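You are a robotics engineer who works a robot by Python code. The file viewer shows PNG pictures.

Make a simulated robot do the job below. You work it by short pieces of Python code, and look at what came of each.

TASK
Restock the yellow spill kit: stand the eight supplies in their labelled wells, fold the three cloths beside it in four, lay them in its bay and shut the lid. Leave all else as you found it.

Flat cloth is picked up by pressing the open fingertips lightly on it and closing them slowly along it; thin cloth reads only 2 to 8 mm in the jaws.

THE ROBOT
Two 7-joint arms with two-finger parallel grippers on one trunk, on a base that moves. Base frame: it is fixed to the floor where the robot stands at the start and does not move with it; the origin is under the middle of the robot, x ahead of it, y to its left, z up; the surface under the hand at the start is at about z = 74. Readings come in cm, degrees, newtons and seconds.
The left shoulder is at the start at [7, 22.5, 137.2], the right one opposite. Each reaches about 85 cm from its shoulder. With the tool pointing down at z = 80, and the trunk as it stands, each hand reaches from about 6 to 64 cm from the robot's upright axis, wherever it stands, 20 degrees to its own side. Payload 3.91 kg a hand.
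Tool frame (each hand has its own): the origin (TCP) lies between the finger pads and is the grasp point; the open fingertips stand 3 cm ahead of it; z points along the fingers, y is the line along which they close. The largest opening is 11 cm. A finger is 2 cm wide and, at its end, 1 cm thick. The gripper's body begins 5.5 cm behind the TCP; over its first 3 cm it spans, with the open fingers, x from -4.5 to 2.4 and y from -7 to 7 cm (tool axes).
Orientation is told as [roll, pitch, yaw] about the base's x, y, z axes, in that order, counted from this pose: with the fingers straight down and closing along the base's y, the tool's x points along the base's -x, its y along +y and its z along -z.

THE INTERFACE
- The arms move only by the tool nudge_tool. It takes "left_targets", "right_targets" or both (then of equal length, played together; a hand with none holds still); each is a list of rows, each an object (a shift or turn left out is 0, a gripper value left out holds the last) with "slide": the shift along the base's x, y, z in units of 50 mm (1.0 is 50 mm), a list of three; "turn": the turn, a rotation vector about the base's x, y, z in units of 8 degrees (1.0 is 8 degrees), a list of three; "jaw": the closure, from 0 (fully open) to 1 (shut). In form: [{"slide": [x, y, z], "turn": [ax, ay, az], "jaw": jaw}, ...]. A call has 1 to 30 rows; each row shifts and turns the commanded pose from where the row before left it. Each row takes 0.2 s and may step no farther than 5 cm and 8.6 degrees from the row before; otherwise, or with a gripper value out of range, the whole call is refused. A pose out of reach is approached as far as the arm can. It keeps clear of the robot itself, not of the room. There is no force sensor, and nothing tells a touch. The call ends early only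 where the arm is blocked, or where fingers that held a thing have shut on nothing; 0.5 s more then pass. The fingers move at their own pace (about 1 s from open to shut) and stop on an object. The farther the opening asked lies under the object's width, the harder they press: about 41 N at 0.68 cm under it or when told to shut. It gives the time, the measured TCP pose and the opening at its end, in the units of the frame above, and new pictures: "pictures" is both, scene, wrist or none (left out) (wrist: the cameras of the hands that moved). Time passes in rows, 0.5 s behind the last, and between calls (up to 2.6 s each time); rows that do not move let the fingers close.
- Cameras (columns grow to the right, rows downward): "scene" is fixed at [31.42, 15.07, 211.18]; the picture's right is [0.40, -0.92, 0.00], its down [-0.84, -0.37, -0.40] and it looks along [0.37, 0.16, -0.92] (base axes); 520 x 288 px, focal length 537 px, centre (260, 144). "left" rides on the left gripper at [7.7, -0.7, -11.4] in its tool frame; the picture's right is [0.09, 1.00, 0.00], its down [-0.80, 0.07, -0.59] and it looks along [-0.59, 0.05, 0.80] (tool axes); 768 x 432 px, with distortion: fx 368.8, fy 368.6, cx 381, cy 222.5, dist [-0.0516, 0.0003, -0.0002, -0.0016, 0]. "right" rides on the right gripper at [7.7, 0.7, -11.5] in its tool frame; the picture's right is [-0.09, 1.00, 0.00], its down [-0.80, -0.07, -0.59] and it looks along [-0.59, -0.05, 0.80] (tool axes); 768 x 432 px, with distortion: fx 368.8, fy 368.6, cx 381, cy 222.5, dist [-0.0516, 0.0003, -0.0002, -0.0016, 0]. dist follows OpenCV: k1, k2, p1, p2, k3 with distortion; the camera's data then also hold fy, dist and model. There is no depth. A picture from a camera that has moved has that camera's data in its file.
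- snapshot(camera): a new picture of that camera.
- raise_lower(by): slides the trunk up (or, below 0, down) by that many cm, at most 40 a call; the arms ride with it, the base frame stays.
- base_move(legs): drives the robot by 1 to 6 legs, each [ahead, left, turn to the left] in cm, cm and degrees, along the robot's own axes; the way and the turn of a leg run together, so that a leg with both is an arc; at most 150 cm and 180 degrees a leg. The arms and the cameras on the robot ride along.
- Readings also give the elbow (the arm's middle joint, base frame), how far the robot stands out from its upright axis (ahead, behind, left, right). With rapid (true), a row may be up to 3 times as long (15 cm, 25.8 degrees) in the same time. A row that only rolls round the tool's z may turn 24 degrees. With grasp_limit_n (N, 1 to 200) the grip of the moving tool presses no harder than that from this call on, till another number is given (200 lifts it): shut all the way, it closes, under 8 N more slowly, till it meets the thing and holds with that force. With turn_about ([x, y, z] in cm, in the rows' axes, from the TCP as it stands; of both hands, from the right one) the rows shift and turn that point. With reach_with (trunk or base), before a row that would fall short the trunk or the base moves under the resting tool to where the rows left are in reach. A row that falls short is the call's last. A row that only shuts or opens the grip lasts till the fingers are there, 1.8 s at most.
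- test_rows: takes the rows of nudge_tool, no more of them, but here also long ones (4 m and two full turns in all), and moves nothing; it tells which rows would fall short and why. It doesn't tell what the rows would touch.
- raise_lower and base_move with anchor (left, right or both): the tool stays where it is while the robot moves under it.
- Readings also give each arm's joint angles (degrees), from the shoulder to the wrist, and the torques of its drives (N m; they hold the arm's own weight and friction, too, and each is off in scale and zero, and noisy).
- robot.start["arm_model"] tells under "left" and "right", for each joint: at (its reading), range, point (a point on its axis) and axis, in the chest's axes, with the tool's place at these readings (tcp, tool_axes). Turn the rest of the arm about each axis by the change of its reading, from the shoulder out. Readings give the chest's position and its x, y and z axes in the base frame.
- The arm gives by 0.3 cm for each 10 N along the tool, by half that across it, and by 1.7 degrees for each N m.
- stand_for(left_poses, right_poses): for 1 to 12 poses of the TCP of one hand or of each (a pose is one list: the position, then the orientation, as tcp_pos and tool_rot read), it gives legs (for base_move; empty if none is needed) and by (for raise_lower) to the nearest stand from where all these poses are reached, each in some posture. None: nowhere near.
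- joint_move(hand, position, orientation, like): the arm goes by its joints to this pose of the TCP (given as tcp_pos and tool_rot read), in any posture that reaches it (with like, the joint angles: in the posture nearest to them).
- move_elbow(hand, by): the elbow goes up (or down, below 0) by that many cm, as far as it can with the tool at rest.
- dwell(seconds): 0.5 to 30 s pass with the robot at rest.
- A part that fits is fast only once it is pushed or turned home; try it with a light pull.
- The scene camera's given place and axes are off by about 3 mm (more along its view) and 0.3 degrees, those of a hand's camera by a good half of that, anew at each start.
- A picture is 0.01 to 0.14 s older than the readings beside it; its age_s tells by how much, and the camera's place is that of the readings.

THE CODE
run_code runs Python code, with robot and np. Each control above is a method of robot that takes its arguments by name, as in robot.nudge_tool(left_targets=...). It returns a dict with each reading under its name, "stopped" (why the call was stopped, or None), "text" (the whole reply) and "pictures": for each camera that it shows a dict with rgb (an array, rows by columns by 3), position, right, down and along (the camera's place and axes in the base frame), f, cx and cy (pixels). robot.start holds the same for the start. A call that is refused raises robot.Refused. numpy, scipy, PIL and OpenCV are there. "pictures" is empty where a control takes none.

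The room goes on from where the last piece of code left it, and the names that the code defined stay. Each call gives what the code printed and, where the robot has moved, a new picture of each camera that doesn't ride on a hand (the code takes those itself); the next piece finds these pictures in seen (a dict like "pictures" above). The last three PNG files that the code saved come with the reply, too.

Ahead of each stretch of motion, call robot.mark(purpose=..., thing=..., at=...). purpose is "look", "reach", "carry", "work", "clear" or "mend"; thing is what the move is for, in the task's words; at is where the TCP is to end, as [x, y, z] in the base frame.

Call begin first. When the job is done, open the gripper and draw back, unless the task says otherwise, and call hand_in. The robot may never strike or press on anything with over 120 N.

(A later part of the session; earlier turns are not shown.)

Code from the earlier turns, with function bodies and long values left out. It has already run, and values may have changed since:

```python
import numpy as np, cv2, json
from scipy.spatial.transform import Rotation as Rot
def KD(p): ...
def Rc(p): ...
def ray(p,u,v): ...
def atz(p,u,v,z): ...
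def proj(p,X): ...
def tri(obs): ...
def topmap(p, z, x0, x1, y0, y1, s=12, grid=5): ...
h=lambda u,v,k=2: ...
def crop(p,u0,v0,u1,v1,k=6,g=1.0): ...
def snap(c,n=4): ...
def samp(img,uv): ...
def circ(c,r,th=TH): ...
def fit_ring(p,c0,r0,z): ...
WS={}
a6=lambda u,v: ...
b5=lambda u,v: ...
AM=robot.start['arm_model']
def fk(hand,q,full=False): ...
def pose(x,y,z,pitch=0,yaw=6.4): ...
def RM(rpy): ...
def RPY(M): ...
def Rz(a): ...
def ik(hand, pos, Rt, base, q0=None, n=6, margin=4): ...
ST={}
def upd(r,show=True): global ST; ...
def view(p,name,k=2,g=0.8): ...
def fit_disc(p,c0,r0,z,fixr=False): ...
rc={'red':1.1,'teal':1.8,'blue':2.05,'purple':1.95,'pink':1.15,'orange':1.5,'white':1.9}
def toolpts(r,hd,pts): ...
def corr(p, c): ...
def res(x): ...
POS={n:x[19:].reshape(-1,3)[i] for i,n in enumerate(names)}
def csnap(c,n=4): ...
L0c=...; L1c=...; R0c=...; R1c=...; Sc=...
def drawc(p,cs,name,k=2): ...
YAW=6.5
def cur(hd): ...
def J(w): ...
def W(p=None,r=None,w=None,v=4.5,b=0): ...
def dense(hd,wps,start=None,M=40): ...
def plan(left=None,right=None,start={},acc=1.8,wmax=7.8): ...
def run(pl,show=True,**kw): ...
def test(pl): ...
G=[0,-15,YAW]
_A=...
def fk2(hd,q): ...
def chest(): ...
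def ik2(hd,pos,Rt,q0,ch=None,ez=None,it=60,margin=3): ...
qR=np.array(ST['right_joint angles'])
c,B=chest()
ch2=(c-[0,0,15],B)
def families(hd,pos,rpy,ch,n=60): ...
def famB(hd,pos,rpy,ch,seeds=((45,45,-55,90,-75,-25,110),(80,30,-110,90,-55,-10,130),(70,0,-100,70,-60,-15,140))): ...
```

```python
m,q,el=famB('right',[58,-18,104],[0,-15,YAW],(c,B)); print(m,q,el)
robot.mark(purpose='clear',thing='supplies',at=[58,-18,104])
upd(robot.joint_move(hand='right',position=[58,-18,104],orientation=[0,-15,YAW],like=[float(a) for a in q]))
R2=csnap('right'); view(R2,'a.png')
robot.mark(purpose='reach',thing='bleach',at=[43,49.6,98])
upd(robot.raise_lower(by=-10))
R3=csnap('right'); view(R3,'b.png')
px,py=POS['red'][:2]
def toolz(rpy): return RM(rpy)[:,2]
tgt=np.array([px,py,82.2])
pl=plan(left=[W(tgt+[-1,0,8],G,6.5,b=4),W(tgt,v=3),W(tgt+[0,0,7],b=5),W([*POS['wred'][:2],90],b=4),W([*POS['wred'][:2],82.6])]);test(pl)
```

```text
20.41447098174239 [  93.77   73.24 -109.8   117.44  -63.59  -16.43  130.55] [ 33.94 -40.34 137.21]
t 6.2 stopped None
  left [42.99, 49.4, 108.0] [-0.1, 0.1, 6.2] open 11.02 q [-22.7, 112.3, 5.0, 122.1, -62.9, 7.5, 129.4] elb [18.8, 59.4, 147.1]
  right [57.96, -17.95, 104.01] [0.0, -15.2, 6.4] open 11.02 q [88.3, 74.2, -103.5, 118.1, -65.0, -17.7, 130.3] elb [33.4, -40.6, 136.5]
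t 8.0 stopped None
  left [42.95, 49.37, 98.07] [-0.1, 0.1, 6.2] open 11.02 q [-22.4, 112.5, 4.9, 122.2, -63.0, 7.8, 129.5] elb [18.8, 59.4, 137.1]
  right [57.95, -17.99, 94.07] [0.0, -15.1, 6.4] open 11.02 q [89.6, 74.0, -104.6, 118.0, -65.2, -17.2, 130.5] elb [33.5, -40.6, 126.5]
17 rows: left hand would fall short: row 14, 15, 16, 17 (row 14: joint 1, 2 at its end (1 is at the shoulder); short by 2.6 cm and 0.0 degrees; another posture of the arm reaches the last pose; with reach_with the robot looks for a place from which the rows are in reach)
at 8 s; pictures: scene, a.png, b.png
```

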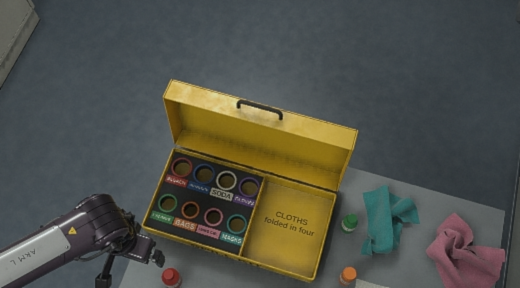

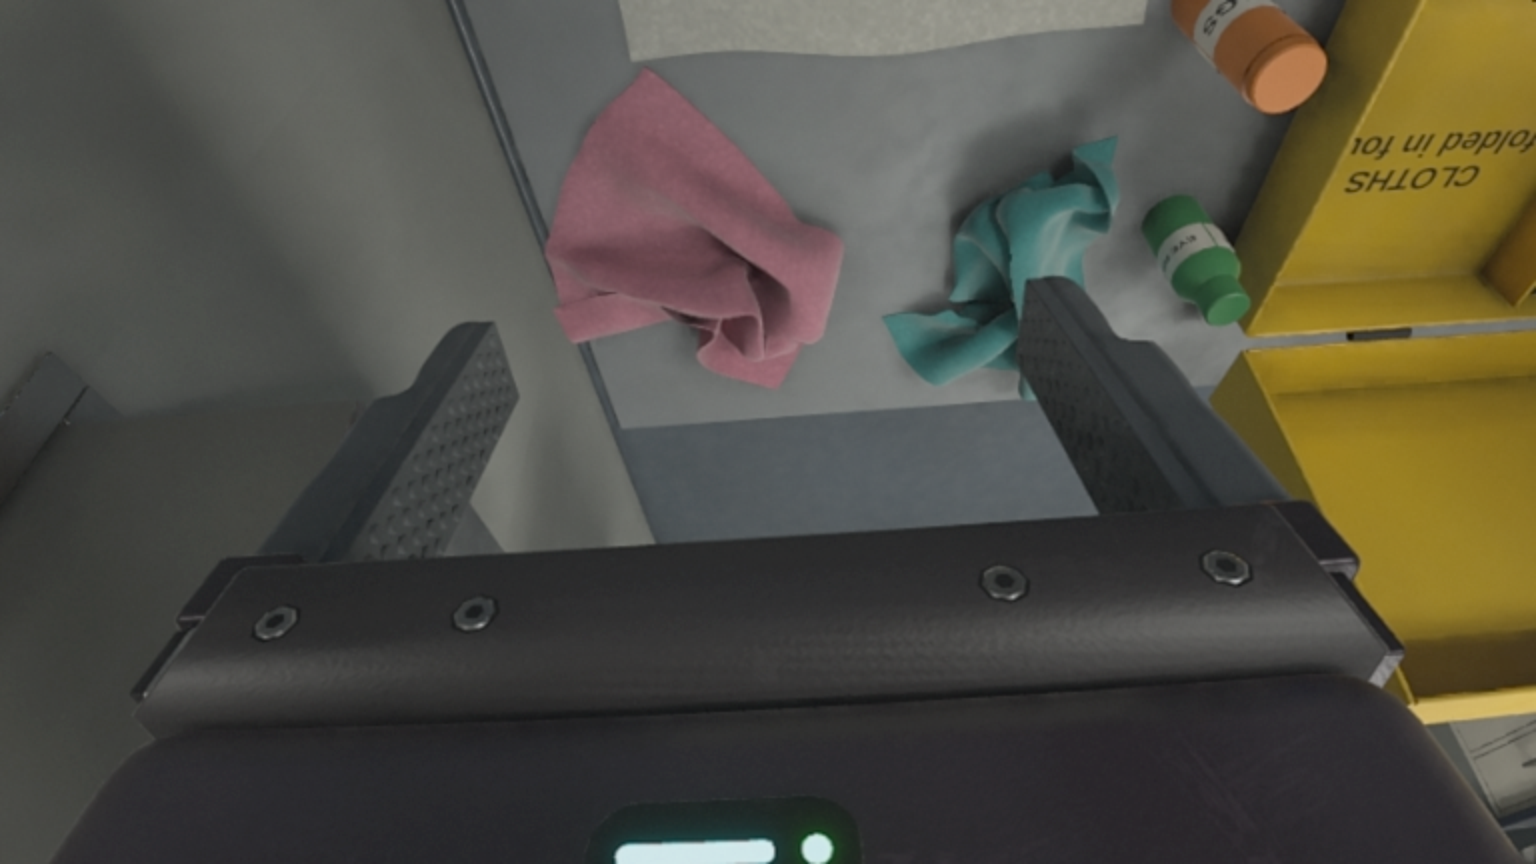

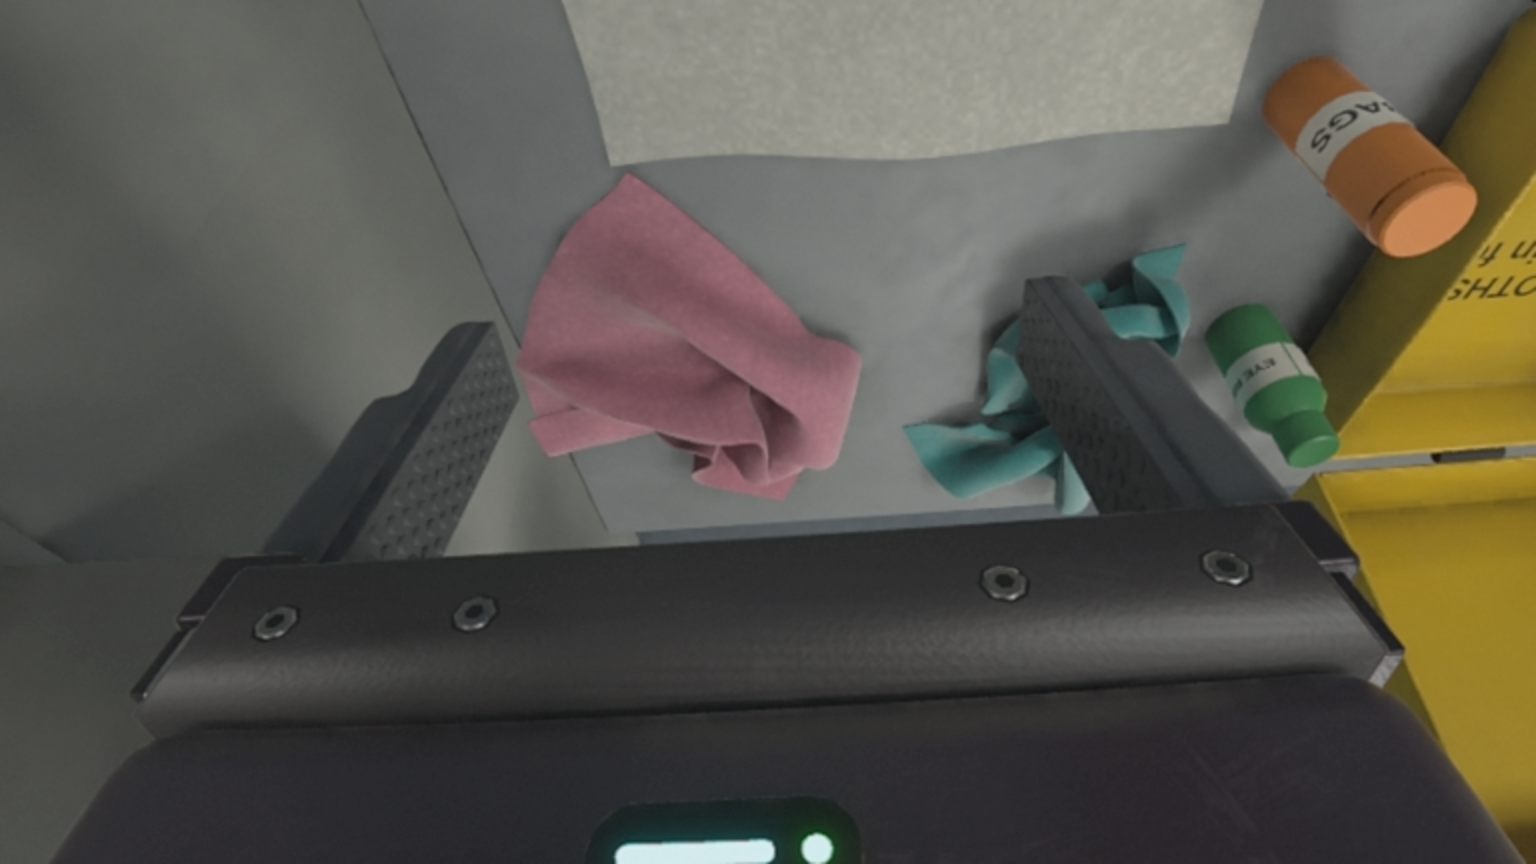

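```python
ch=chest(); a=[px-1.2,py-.1,93]
for s in[(50,80,-80,122,-55,-30,120),(20,80,-50,122,-55,-30,120)]:
    e,q,pts=ik2('left',a,RM(G),s); print(e,q,pts[3])
e,q,pts=ik2('left',a,RM(G),(60,78,-85,122,-65,-35,120)); print(e,q,pts[3])
robot.mark(purpose='reach',thing='bleach',at=[px,py,82.2])
upd(robot.joint_move(hand='left',position=[float(x) for x in a],orientation=G,like=[float(x) for x in q]))
L2=csnap('left'); drawc(L2,[(POS['red'],1.1),([px,py,81],1.95),([px,py,74.4],1.95)]+[(POS['w'+n],WS[n][2]) for n in WS],'a.png')
pl=plan(left=[W(tgt,G,6.5,v=3),W(tgt+[0,0,7],b=5),W([*POS['wred'][:2],90],b=4),W([*POS['wred'][:2],82.6])]);test(pl)
```

```text
0.016244188479224434 [ 54.39  90.11 -75.55 133.3  -61.91 -23.79 127.48] [ 14.09  60.97 126.51]
0.00014296035906037884 [ 23.89  90.12 -45.1  133.27 -61.85 -23.78 127.5 ] [ 14.11  60.97 126.53]
4.8542643943288216e-05 [ 60.95  90.08 -82.12 133.27 -61.92 -23.8  127.48] [ 14.1   60.97 126.49]
t 11.9 stopped None
  left [41.74, 43.44, 92.94] [-0.1, -15.0, 6.6] open 11.02 q [42.1, 90.4, -63.4, 134.1, -61.8, -24.2, 128.0] elb [14.0, 61.2, 126.5]
  right [57.98, -17.99, 93.99] [0.0, -15.0, 6.4] open 11.02 q [89.6, 73.9, -104.7, 117.9, -65.1, -17.2, 130.5] elb [33.5, -40.6, 126.5]
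15 rows: every row is in reach
at 12 s; pictures: scene, a.png
```

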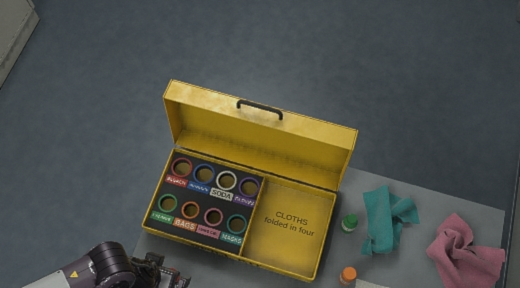

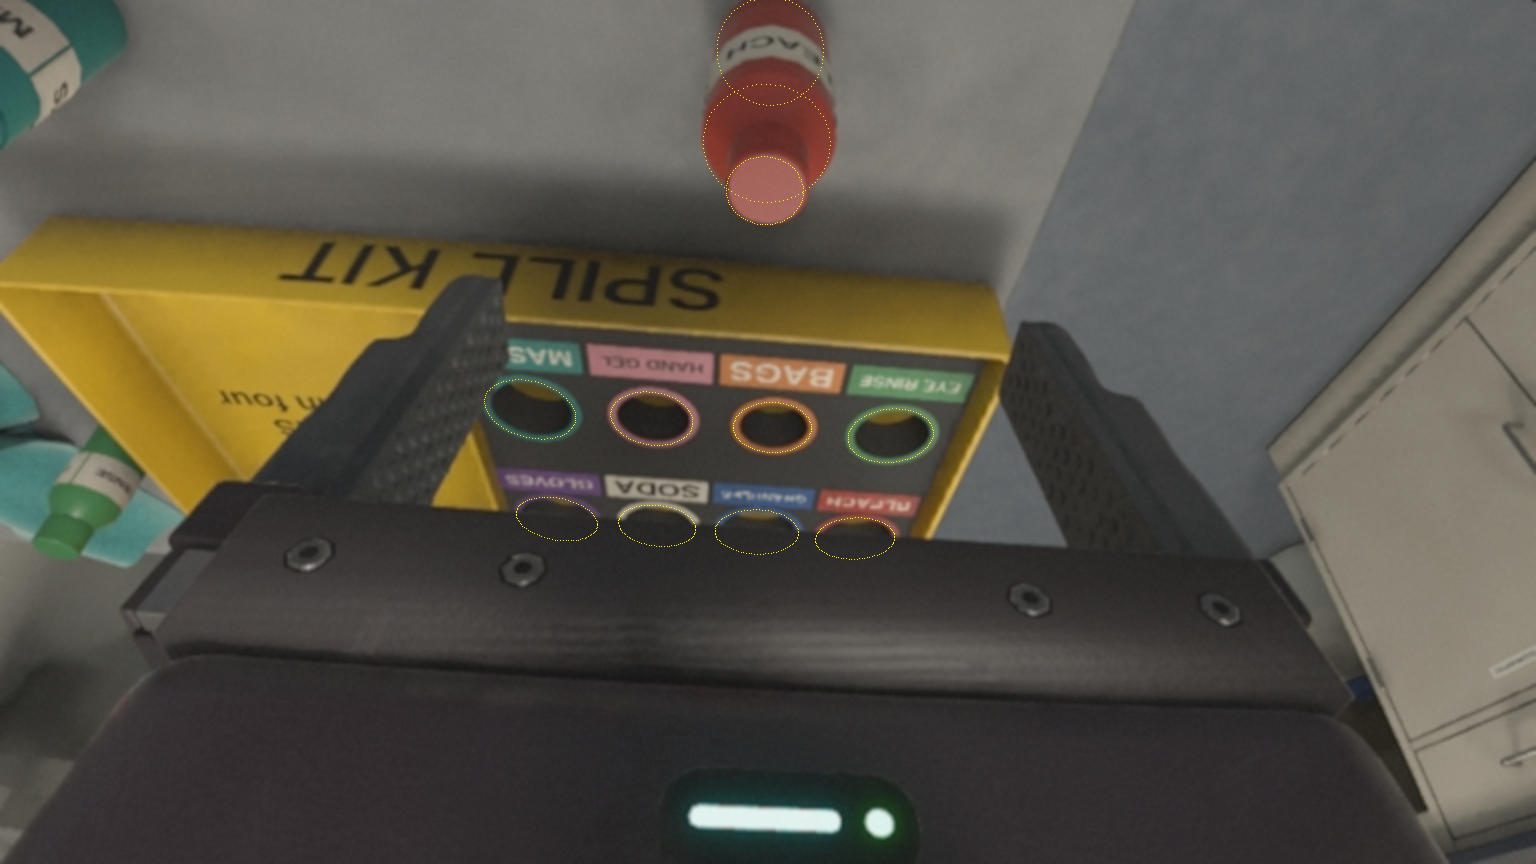

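```python
def hold(hd,w,n=1): return {hd+'_targets':[{'jaw':J(w)} for i in range(n)]}
def cat(*pls):
    o={}
    for p in pls:
        for k,v in p.items(): o.setdefault(k,[]).extend(v)
    return o
def axis_tcp(xy,z,rpy,d):
    # TCP so that the finger's centre line meets the upright axis d cm ahead of the TCP
    t=toolz(rpy); return np.array([xy[0]-t[0]*d,xy[1]-t[1]*d,z])
g=axis_tcp(POS['red']+[0,.04,0],82.0,G,2.2)
robot.mark(purpose='reach',thing='bleach',at=[float(x) for x in g])
run(cat(plan(left=[W(g+[0,0,3],G,6.5,b=2),W(g,v=2.5)])))
run(hold('left',0),grasp_limit_n=15)
off=cur('left')[0]-[*POS['red'][:2],0]; print(off)
p=np.array([*POS['wred'][:2],.45])+off
robot.mark(purpose='carry',thing='bleach',at=[float(x) for x in p])
run(plan(left=[W(cur('left')[0]+[0,0,7.5],b=4),W(p+[0,0,7],b=3),W(p+[0,0,4])]))
L3=csnap('left'); q=cur('left')[0]-off
drawc(L3,[(q+[0,0,83.5],1.1),(q+[0,0,74.4],1.95)]+[(POS['w'+n],WS[n][2]) for n in WS],'a.png'); print(q,POS['wred'])
```

```text
t 13.4 stopped None
  left [42.3, 43.56, 82.02] [0.0, -14.8, 6.6] open 6.49 q [31.5, 80.4, -71.5, 119.4, -42.5, -32.4, 112.7] elb [16.5, 60.7, 121.6]
  right [57.98, -17.99, 94.0] [0.0, -15.0, 6.4] open 11.02 q [89.6, 73.9, -104.7, 117.9, -65.1, -17.3, 130.5] elb [33.5, -40.6, 126.5]
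t 16.1 stopped None
  left [42.34, 43.5, 82.08] [0.2, -15.1, 6.5] open 4.01 q [31.3, 80.3, -71.4, 119.6, -42.3, -33.0, 112.7] elb [16.5, 60.7, 121.5]
  right [57.98, -17.99, 93.99] [0.0, -15.0, 6.4] open 11.02 q [89.6, 73.9, -104.7, 117.9, -65.1, -17.2, 130.5] elb [33.5, -40.6, 126.5]
[-0.59 -0.04 82.08]
t 19.3 stopped None
  left [69.42, 54.8, 86.49] [0.2, -15.0, 6.5] open 4.01 q [61.6, 43.7, -64.2, 49.9, -64.6, -18.2, 85.2] elb [33.9, 52.7, 117.0]
  right [57.98, -17.98, 93.99] [0.0, -15.0, 6.4] open 11.02 q [89.6, 74.2, -104.7, 118.2, -65.1, -17.4, 130.5] elb [33.4, -40.6, 126.5]
[70.01 54.84  4.41] [69.95 54.81 77.39]
at 19 s; pictures: scene, a.png
```

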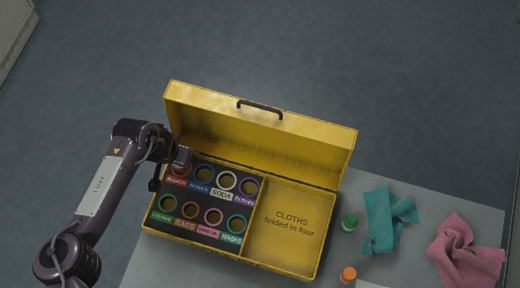

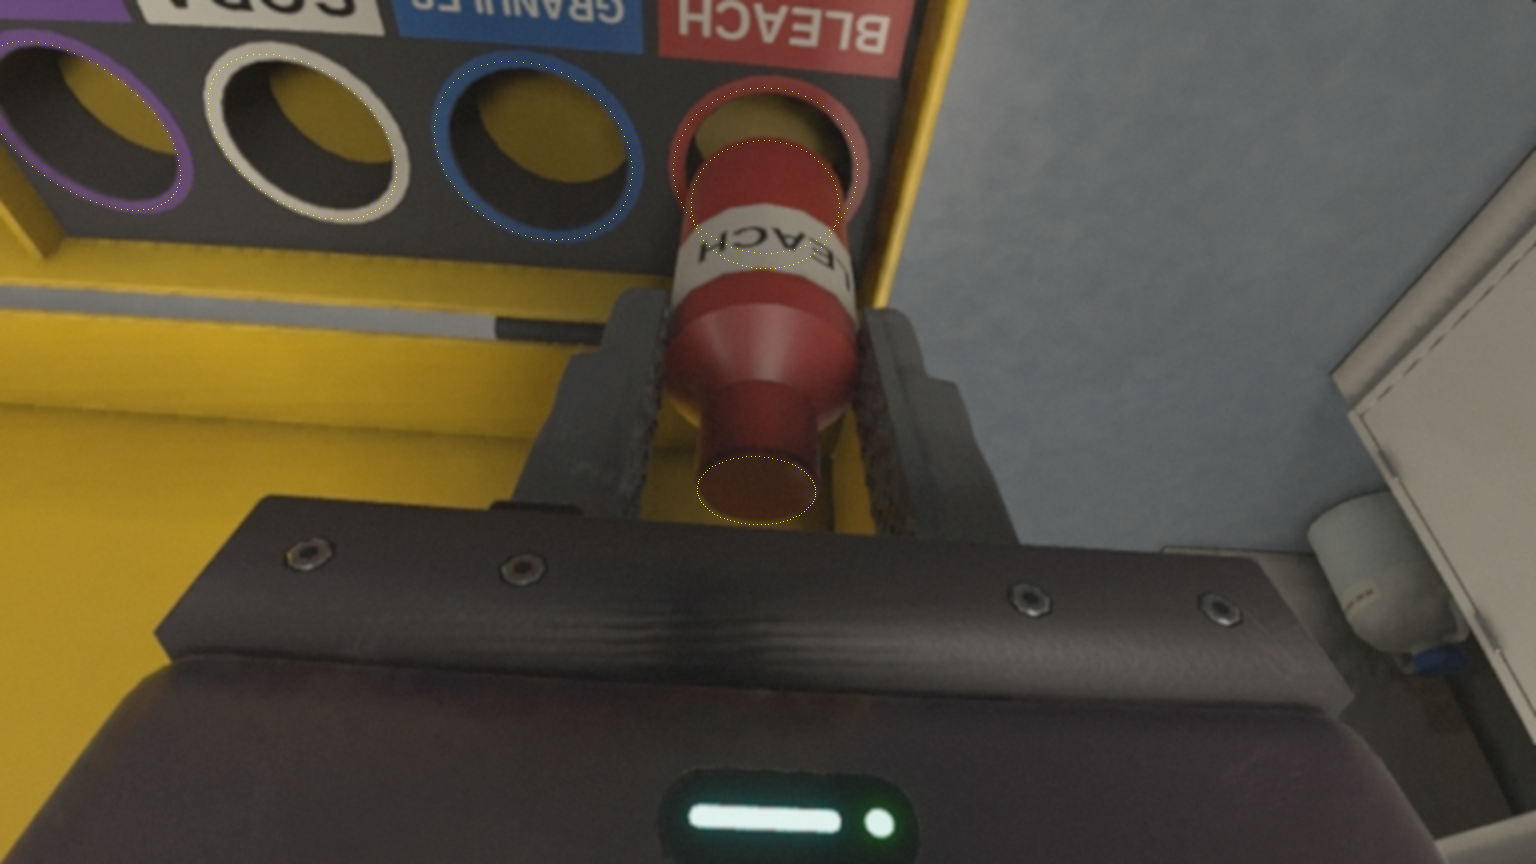

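```python
def fl(a): return [round(float(x),2) for x in a]
run(cat(plan(left=[W(p+[0,.03,0],G,v=2)]),hold('left',5.0,1)))
L4=csnap('left',1); view(L4,'a.png')
GW=[0,-8,YAW]
a=axis_tcp(POS['white'],87.5,GW,1.8)
robot.mark(purpose='reach',thing='soda',at=fl(a-[0,0,5.5]))
pl=plan(left=[W(p+[-1,0,7],b=3),W([a[0]+6,a[1]+3,89],GW,6.0,b=4),W(a)]); t=test(pl)
if 'every row' in t:
    run(pl); L5=csnap('left'); drawc(L5,[(POS['white'],1.92),([*POS['white'][:2],74.4],1.88)],'b.png')
```

```text
t 20.6 stopped None
  left [69.28, 54.77, 82.53] [0.1, -14.9, 6.6] open 5.0 q [59.0, 40.6, -65.2, 44.1, -59.5, -16.7, 81.7] elb [34.4, 51.5, 115.5]
  right [57.98, -18.0, 93.99] [0.0, -15.0, 6.4] open 11.02 q [89.6, 74.2, -104.7, 118.2, -65.1, -17.4, 130.5] elb [33.4, -40.6, 126.5]
13 rows: every row is in reach
t 24.3 stopped None
  left [33.97, 34.9, 87.48] [-0.3, -8.2, 6.1] open 5.98 q [32.4, 77.4, -69.1, 139.2, -66.6, -40.5, 140.2] elb [17.5, 60.4, 120.4]
  right [57.98, -18.01, 93.98] [0.0, -15.0, 6.4] open 11.02 q [89.6, 73.9, -104.7, 117.9, -65.0, -17.3, 130.5] elb [33.5, -40.6, 126.6]
at 24 s; pictures: scene, a.png, b.png
```

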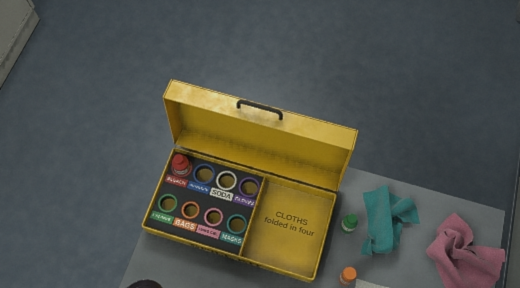

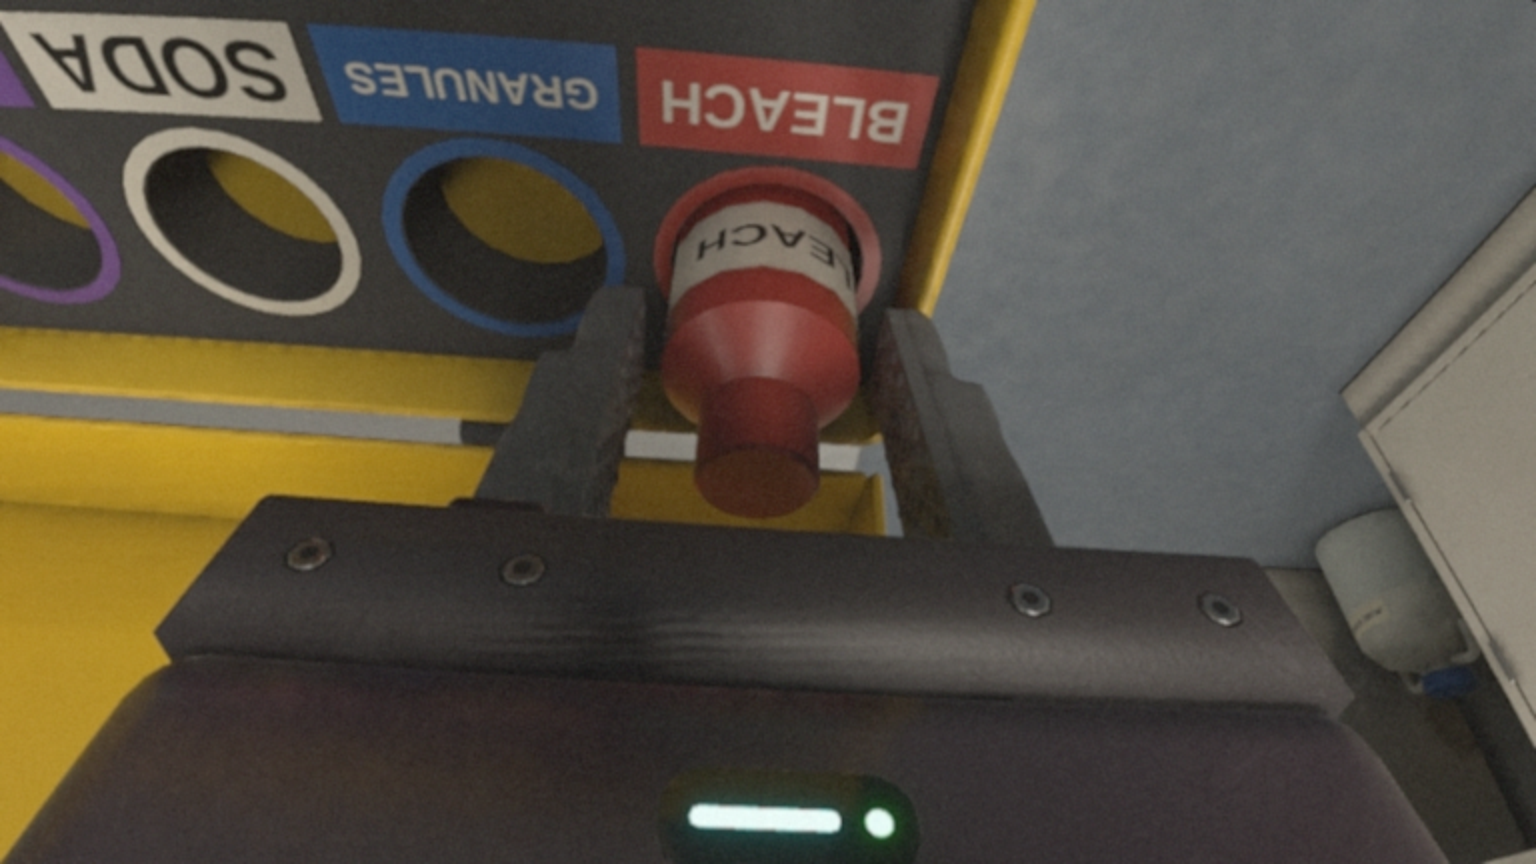

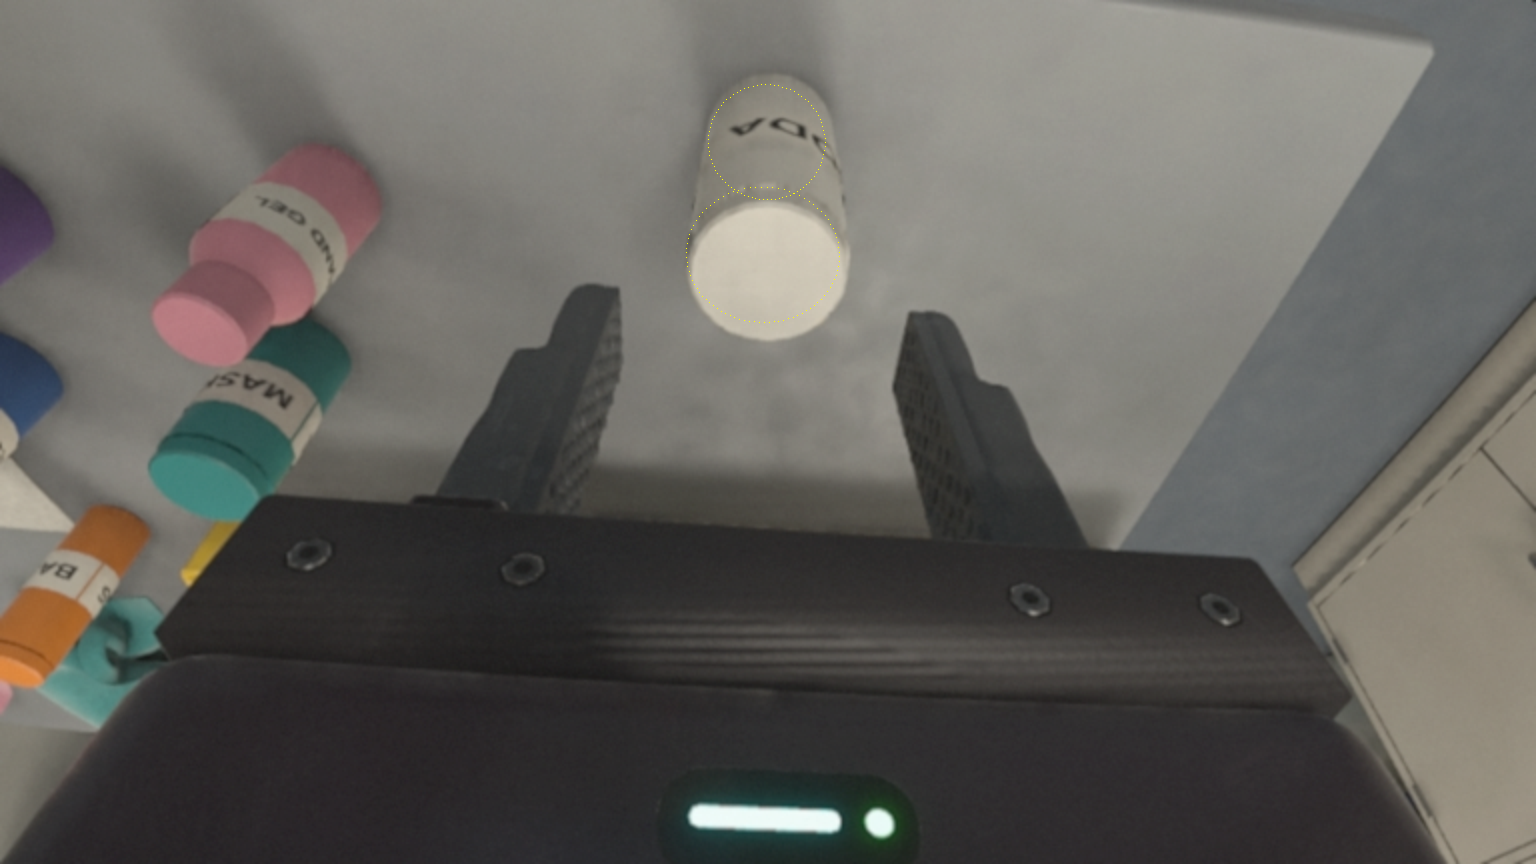

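```python
xa,_=fit_disc(L5,atz(L5,*h(769,271),82.8),1.88,82.8); xb,_=fit_disc(L0c,atz(L0c,*h(707,55),82.8),1.88,82.8)
POS['white'],e=tri([(L5,*proj(L5,[*xa[:2],82.8])[0]),(L0c,*proj(L0c,[*xb[:2],82.8])[0])]); print(POS['white'],e,xa,xb)
NAME=dict(red='bleach',white='soda',blue='granules',purple='gloves',green='eye rinse',orange='bags',pink='hand gel',teal='masks')
def grip_and_place(n,rp,via,wid,lift=7.5,over=7):
    run(hold('left',0),False,grasp_limit_n=15); print(n,'held',ST['left_opening'])
    assert abs(ST['left_opening']-wid)<.45
    p0,R_=cur('left'); dy=YAW-rp[2]; off=Rz(dy)@(p0-[*POS[n][:2],0]); r2=[0,rp[1],YAW]
    p=np.array([*POS['w'+n][:2],.35])+off+[0,.03,0]
    robot.mark(purpose='carry',thing=NAME[n],at=fl(p))
    pl=plan(left=[W(p0+via,rp,b=4),W(p+[0,0,over],r2,b=2.5),W(p+[0,0,3.8],v=2.5)]); t=test(pl); assert 'every row' in t
    run(pl,False); pic=csnap('left',2); q=cur('left')[0]-off
    x,s=fit_ring(pic,POS['w'+n],WS[n][2],77.4)
    drawc(pic,[(q+[0,0,POS[n][2]],rc.get(n,1.1)),(q+[0,0,74.4],wid/2)]+[(POS['w'+m],WS[m][2]) for m in WS],'a.png')
    print('axis',q,'well',POS['w'+n]); return p,r2
def setdown(p,r2,wid):
    run(cat(plan(left=[W(p,r2,v=2)]),hold('left',wid+.9,1)),False); print('placed',cur('left')[0]-p,ST['stopped'])
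g=axis_tcp(POS['white'],82.1,GW,1.5)
run(plan(left=[W(g,GW,5.2,v=2.5)]),False)
p,r2=grip_and_place('white',GW,[3,0,7],3.8)
```

```text
[33.97 34.93 82.49] [array([-0.4,  0.1]), array([ 0.2, -0.1])] [33.77 34.91  1.85] [33.93 34.93  1.87]
white held 3.94
13 rows: every row is in reach
axis [71.37 42.25  4.18] well [71.41 42.3  77.39]
at 31 s; pictures: scene, a.png
```

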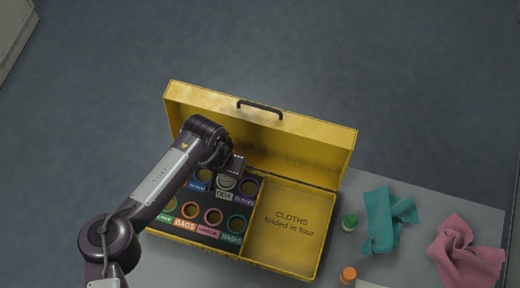

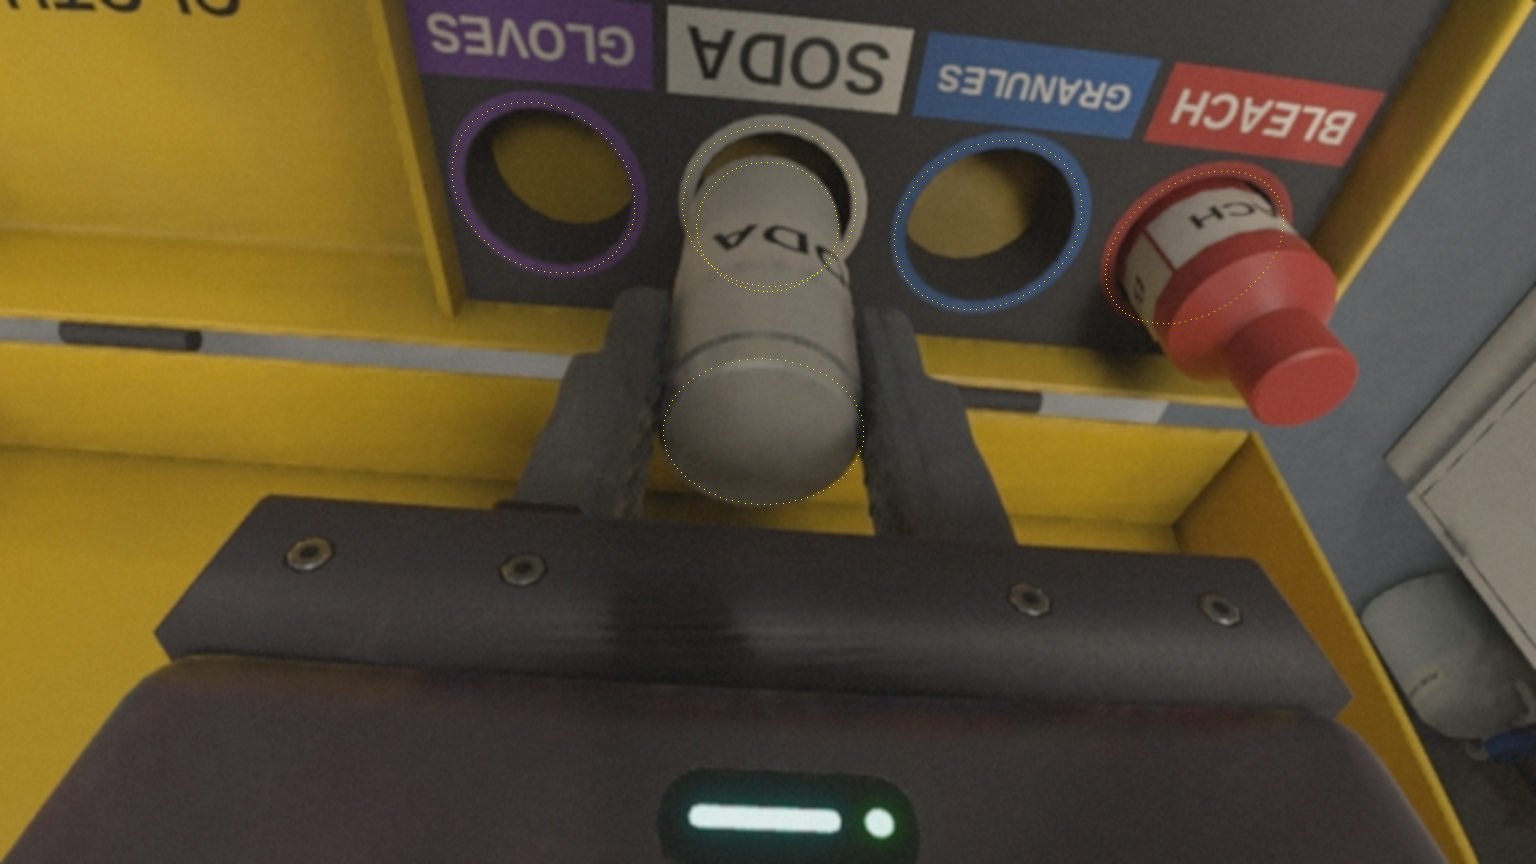

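```python
setdown(p,r2,3.9)
def goto_grasp(n,rp,z,d,wid,up=7,hi=7.5):
    g=axis_tcp(POS[n]+[0,.03,0],z,rp,d); p0,R_=cur('left')
    robot.mark(purpose='reach',thing=NAME[n],at=fl(g))
    pl=plan(left=[W(p0+[-.5,0,up],b=3),W(g+[0,0,hi],rp,wid+1.6,b=3),W(g,v=2.5)]); t=test(pl); assert 'every row' in t
    run(pl,False); print(n,'at grasp',cur('left')[0]-g,ST['stopped'],ST['left_joint angles'])
rp=[0,-12,-35]
goto_grasp('blue',rp,82.4,1.4,4.2)
p,r2=grip_and_place('blue',rp,[0,0,10],4.25,over=10.5)
```

```text
placed [ 0.02  0.01 -0.01] None
16 rows: every row is in reach
blue at grasp [-0.05 -0.02  0.01] None [70.4, 6.2, -105.0, 91.1, -63.1, -27.8, 129.4]
blue held 4.28
18 rows: every row is in reach
axis [70.59 48.68  4.02] well [70.68 48.54 77.39]
at 43 s; pictures: scene, a.png
```

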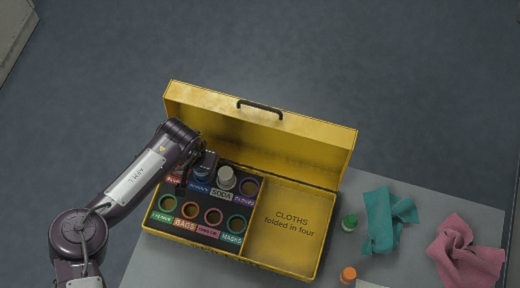

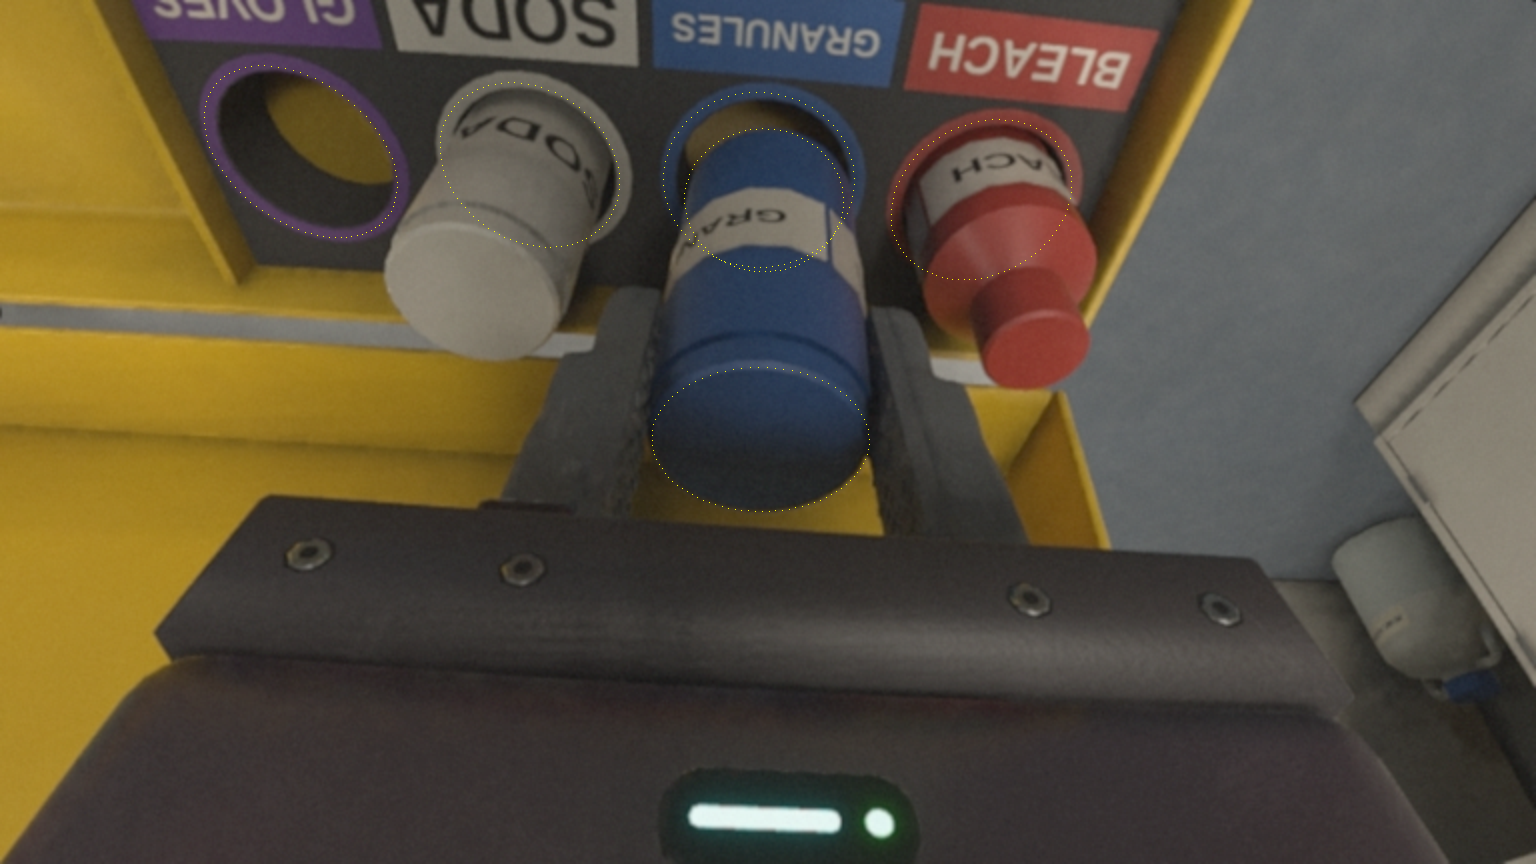

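```python
setdown(p,r2,4.25)
def grip_and_set(n,rp,wid,lift,over):
    run(hold('left',0),False,grasp_limit_n=15); print(n,'held',ST['left_opening'])
    assert abs(ST['left_opening']-wid)<.45; wid=ST['left_opening']
    p0,R_=cur('left'); off=Rz(YAW-rp[2])@(p0-[*POS[n][:2],0]); r2=[0,rp[1],YAW]
    p=np.array([*POS['w'+n][:2],.35])+off+[0,.03,0]
    robot.mark(purpose='carry',thing=NAME[n],at=fl(p))
    pl=plan(left=[W(p0+[0,0,lift],rp,b=3),W(p+[0,0,over],r2,b=2.5),W(p+[0,0,4.5],v=2),W(p,v=1.5)]); t=test(pl); assert 'every row' in t
    run(pl,False); print('placed',cur('left')[0]-p,ST['stopped']); assert not ST['stopped'] and abs(cur('left')[0][2]-p[2])<.4
    robot.mark(purpose='clear',thing=NAME[n],at=fl(p))
    run(hold('left',wid+.9,1),False); view(csnap('left',1),'a.png',1)
rp=[0,-12,-45]
goto_grasp('purple',rp,82.0,1.5,3.95)
grip_and_set('purple',rp,4.0,10,8)
ob=[]
for pic,uv in((R2,(1227,306)),(R3,(1313,449)),(L1c,(77,477)),(L2,(55,545))): ob.append((pic,*h(*uv)))
ob.append((Sc,330+177.5/8-.5,160+464.5/8-.5)); print(tri(ob),POS['green'])
Xg=tri(ob)[0]
drawc(R3,[(Xg,1.1),([*Xg[:2],74.4],1.68),([*Xg[:2],80],1.68),(POS['orange'],1.48),([*POS['orange'][:2],74.4],1.48)],'b.png')
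```

```text
placed [ 0.02 -0.07  0.04] None
17 rows: every row is in reach
purple at grasp [-0.05 -0.07  0.07] None [70.7, 12.9, -111.4, 108.4, -61.0, -33.9, 128.4]
purple held 3.98
18 rows: every row is in reach
placed [0.09 0.06 0.04] None
(array([73.24,  8.7 , 82.9 ]), [array([-0.7,  1.2]), array([-0.5,  0.6]), array([ 0.3, -1.3]), array([0.3, 0.9]), array([-0.3,  0.4])]) [73.37  8.68 83.  ]
at 56 s; pictures: scene, a.png, b.png
```

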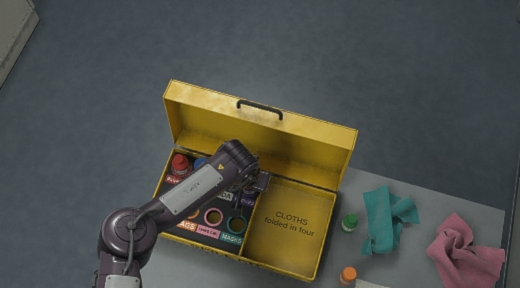

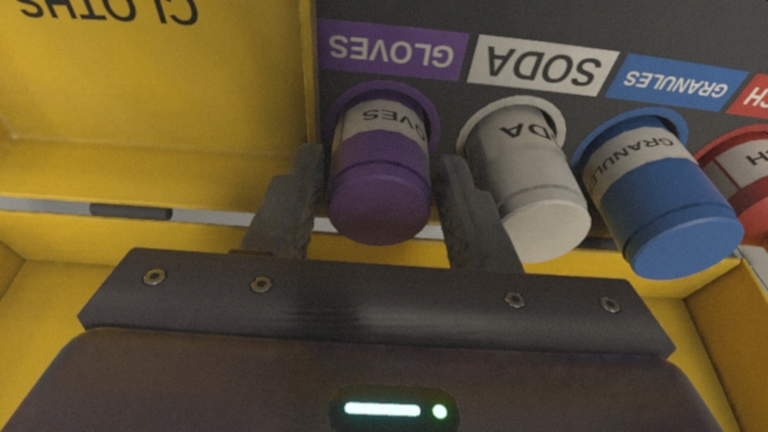

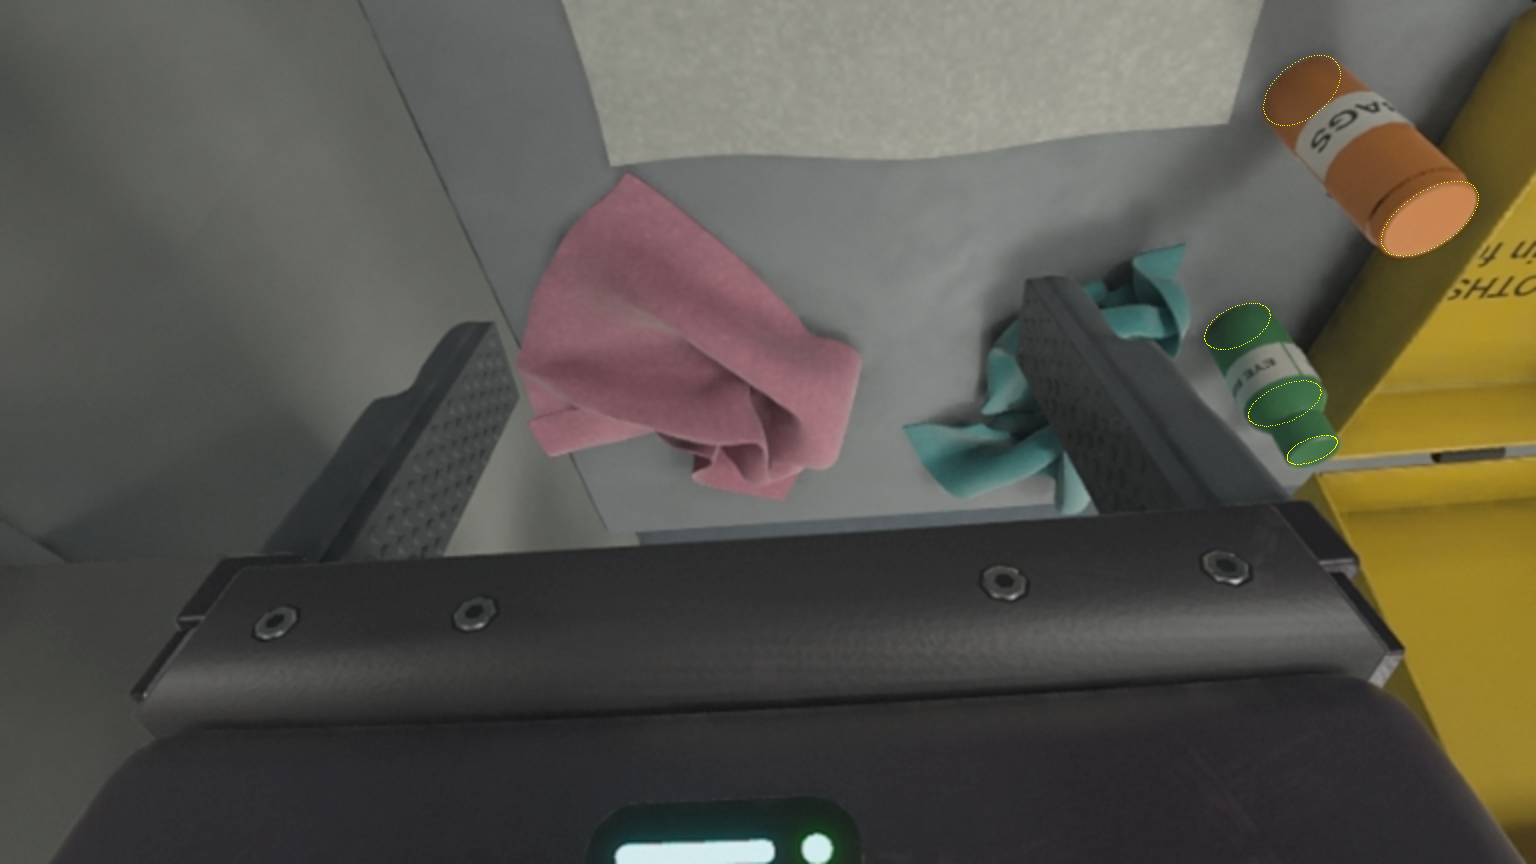

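```python
POS['green']=Xg
rp=[0,-22,-5]
goto_grasp('green',rp,81.45,2.1,3.4)
view(csnap('left',1),'b.png',1)
grip_and_set('green',rp,3.42,7.5,7.5)
```

```text
12 rows: every row is in reach
green at grasp [ 0.05 -0.05  0.04] None [71.9, -6.3, -105.7, 42.7, -49.9, -16.0, 126.6]
green held 3.43
18 rows: every row is in reach
placed [-0.05  0.1   0.04] None
at 67 s; pictures: scene, b.png, a.png
```

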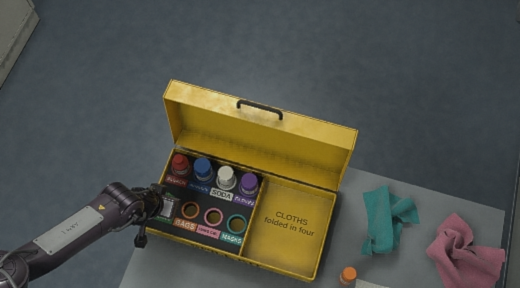

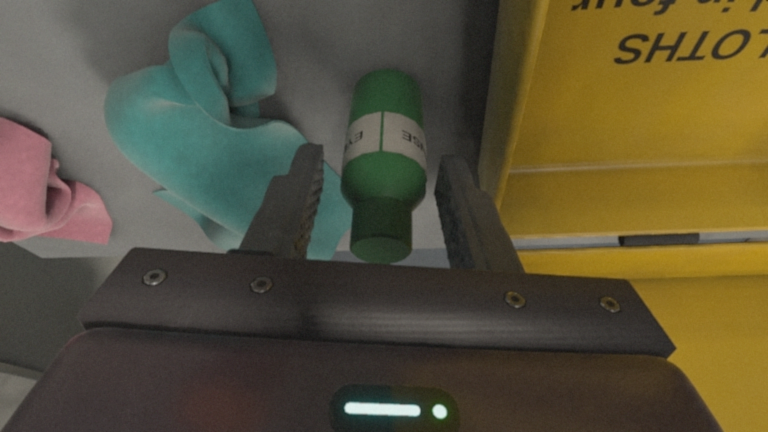

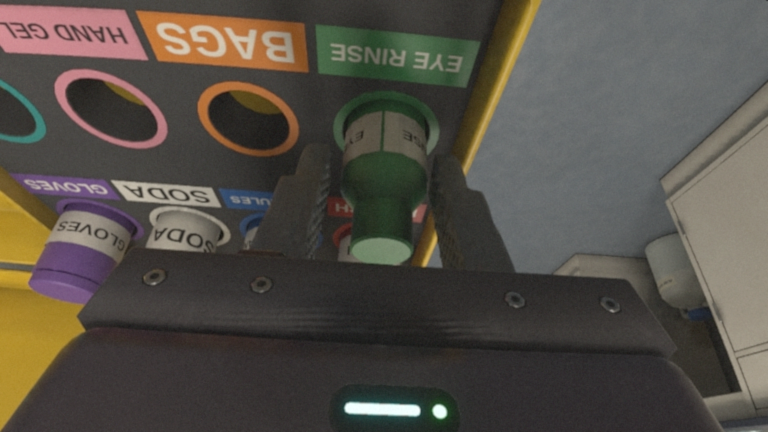

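```python
rp=[0,-12,-22]
goto_grasp('orange',rp,82.4,1.3,3.0,up=7.5)
grip_and_set('orange',rp,3.05,7.5,7.5)
import shutil; shutil.copy('a.png','b.png')
rp=[0,-10,-30]
goto_grasp('pink',rp,81.4,2.1,3.2,up=7,hi=7)
grip_and_set('pink',rp,3.22,7.5,7.5)
```

```text
17 rows: every row is in reach
orange at grasp [0.03 0.08 0.07] None [75.1, -1.2, -107.0, 68.7, -59.8, -16.2, 130.3]
orange held 3.13
17 rows: every row is in reach
placed [-0.02 -0.04  0.05] None
14 rows: every row is in reach
pink at grasp [-0.13 -0.03 -0.06] None [70.0, 38.1, -116.4, 122.4, -54.4, -40.3, 128.2]
pink held 3.26
15 rows: every row is in reach
placed [0.02 0.09 0.06] None
at 88 s; pictures: scene, b.png, a.png
```

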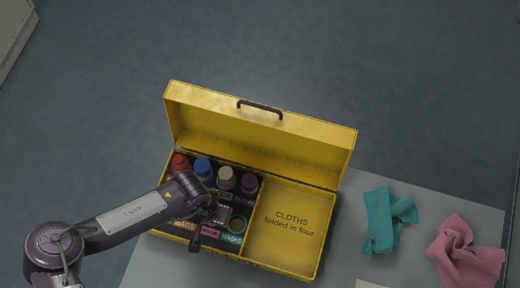

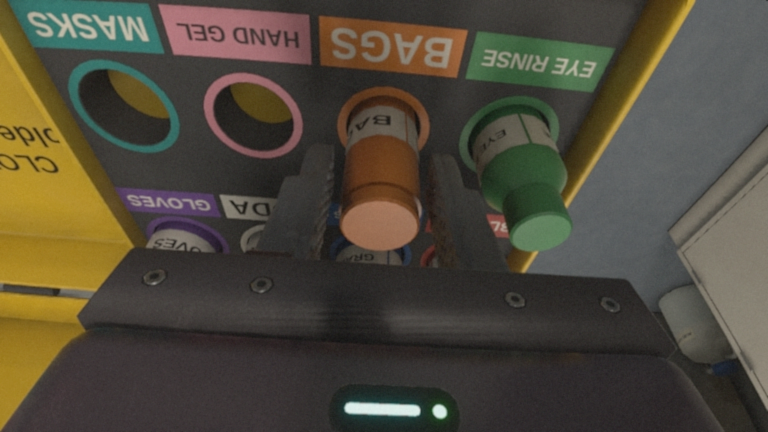

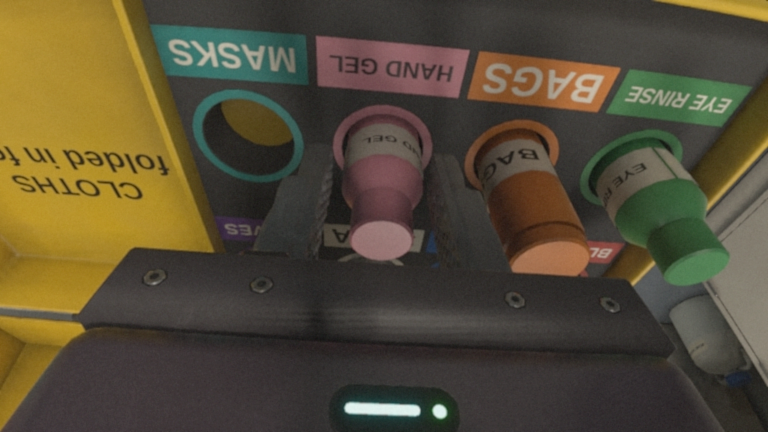

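```python
rp=[0,-12,-20]
goto_grasp('teal',rp,81.9,1.5,3.6,up=7.5,hi=7)
grip_and_set('teal',rp,3.65,7.5,7.5)
ZT=74.4
print('near-left',tri([(L0c,*h(92,27)),(R0c,*h(808,62))]))
print('near-right',atz(R0c,*h(315,171),ZT+.1))
print('far-left',tri([(R0c,*h(862,484)),(R1c,*h(628,344)),(R2,*h(1144,21)),(R3,*h(1229,122))]))
print('far-right',tri([(R1c,*h(220,375)),(R2,*h(632,61)),(R3,*h(610,166))]))
print('pink near corner',tri([(R1c,*h(234,381)),(R2,*h(646,69)),(R3,*h(628,173))]))
topmap(R2,ZT,60,96,-38,16,s=26).save('b.png')
```

```text
12 rows: every row is in reach
teal at grasp [ 0.08  0.05 -0.02] None [72.2, 30.6, -110.7, 111.3, -58.1, -34.1, 137.8]
teal held 3.71
13 rows: every row is in reach
placed [0.04 0.07 0.05] None
near-left (array([35.78, -0.21, 74.39]), [array([-0.1, -0.5]), array([0. , 0.6])])
near-right [ 38.34 -25.92  74.5 ]
far-left (array([61.68,  2.01, 74.66]), [array([-0.2,  0. ]), array([ 0.1, -0.3]), array([-0.3,  0.4]), array([ 0.4, -0. ])])
far-right (array([ 64.35, -23.7 ,  74.6 ]), [array([0.1, 0.4]), array([-0.4, -0.3]), array([ 0.4, -0.2])])
pink near corner (array([ 64.79, -23.02,  74.5 ]), [array([0.1, 0. ]), array([-0.2, -0.4]), array([0.2, 0.4])])
at 97 s; pictures: scene, a.png, b.png
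```

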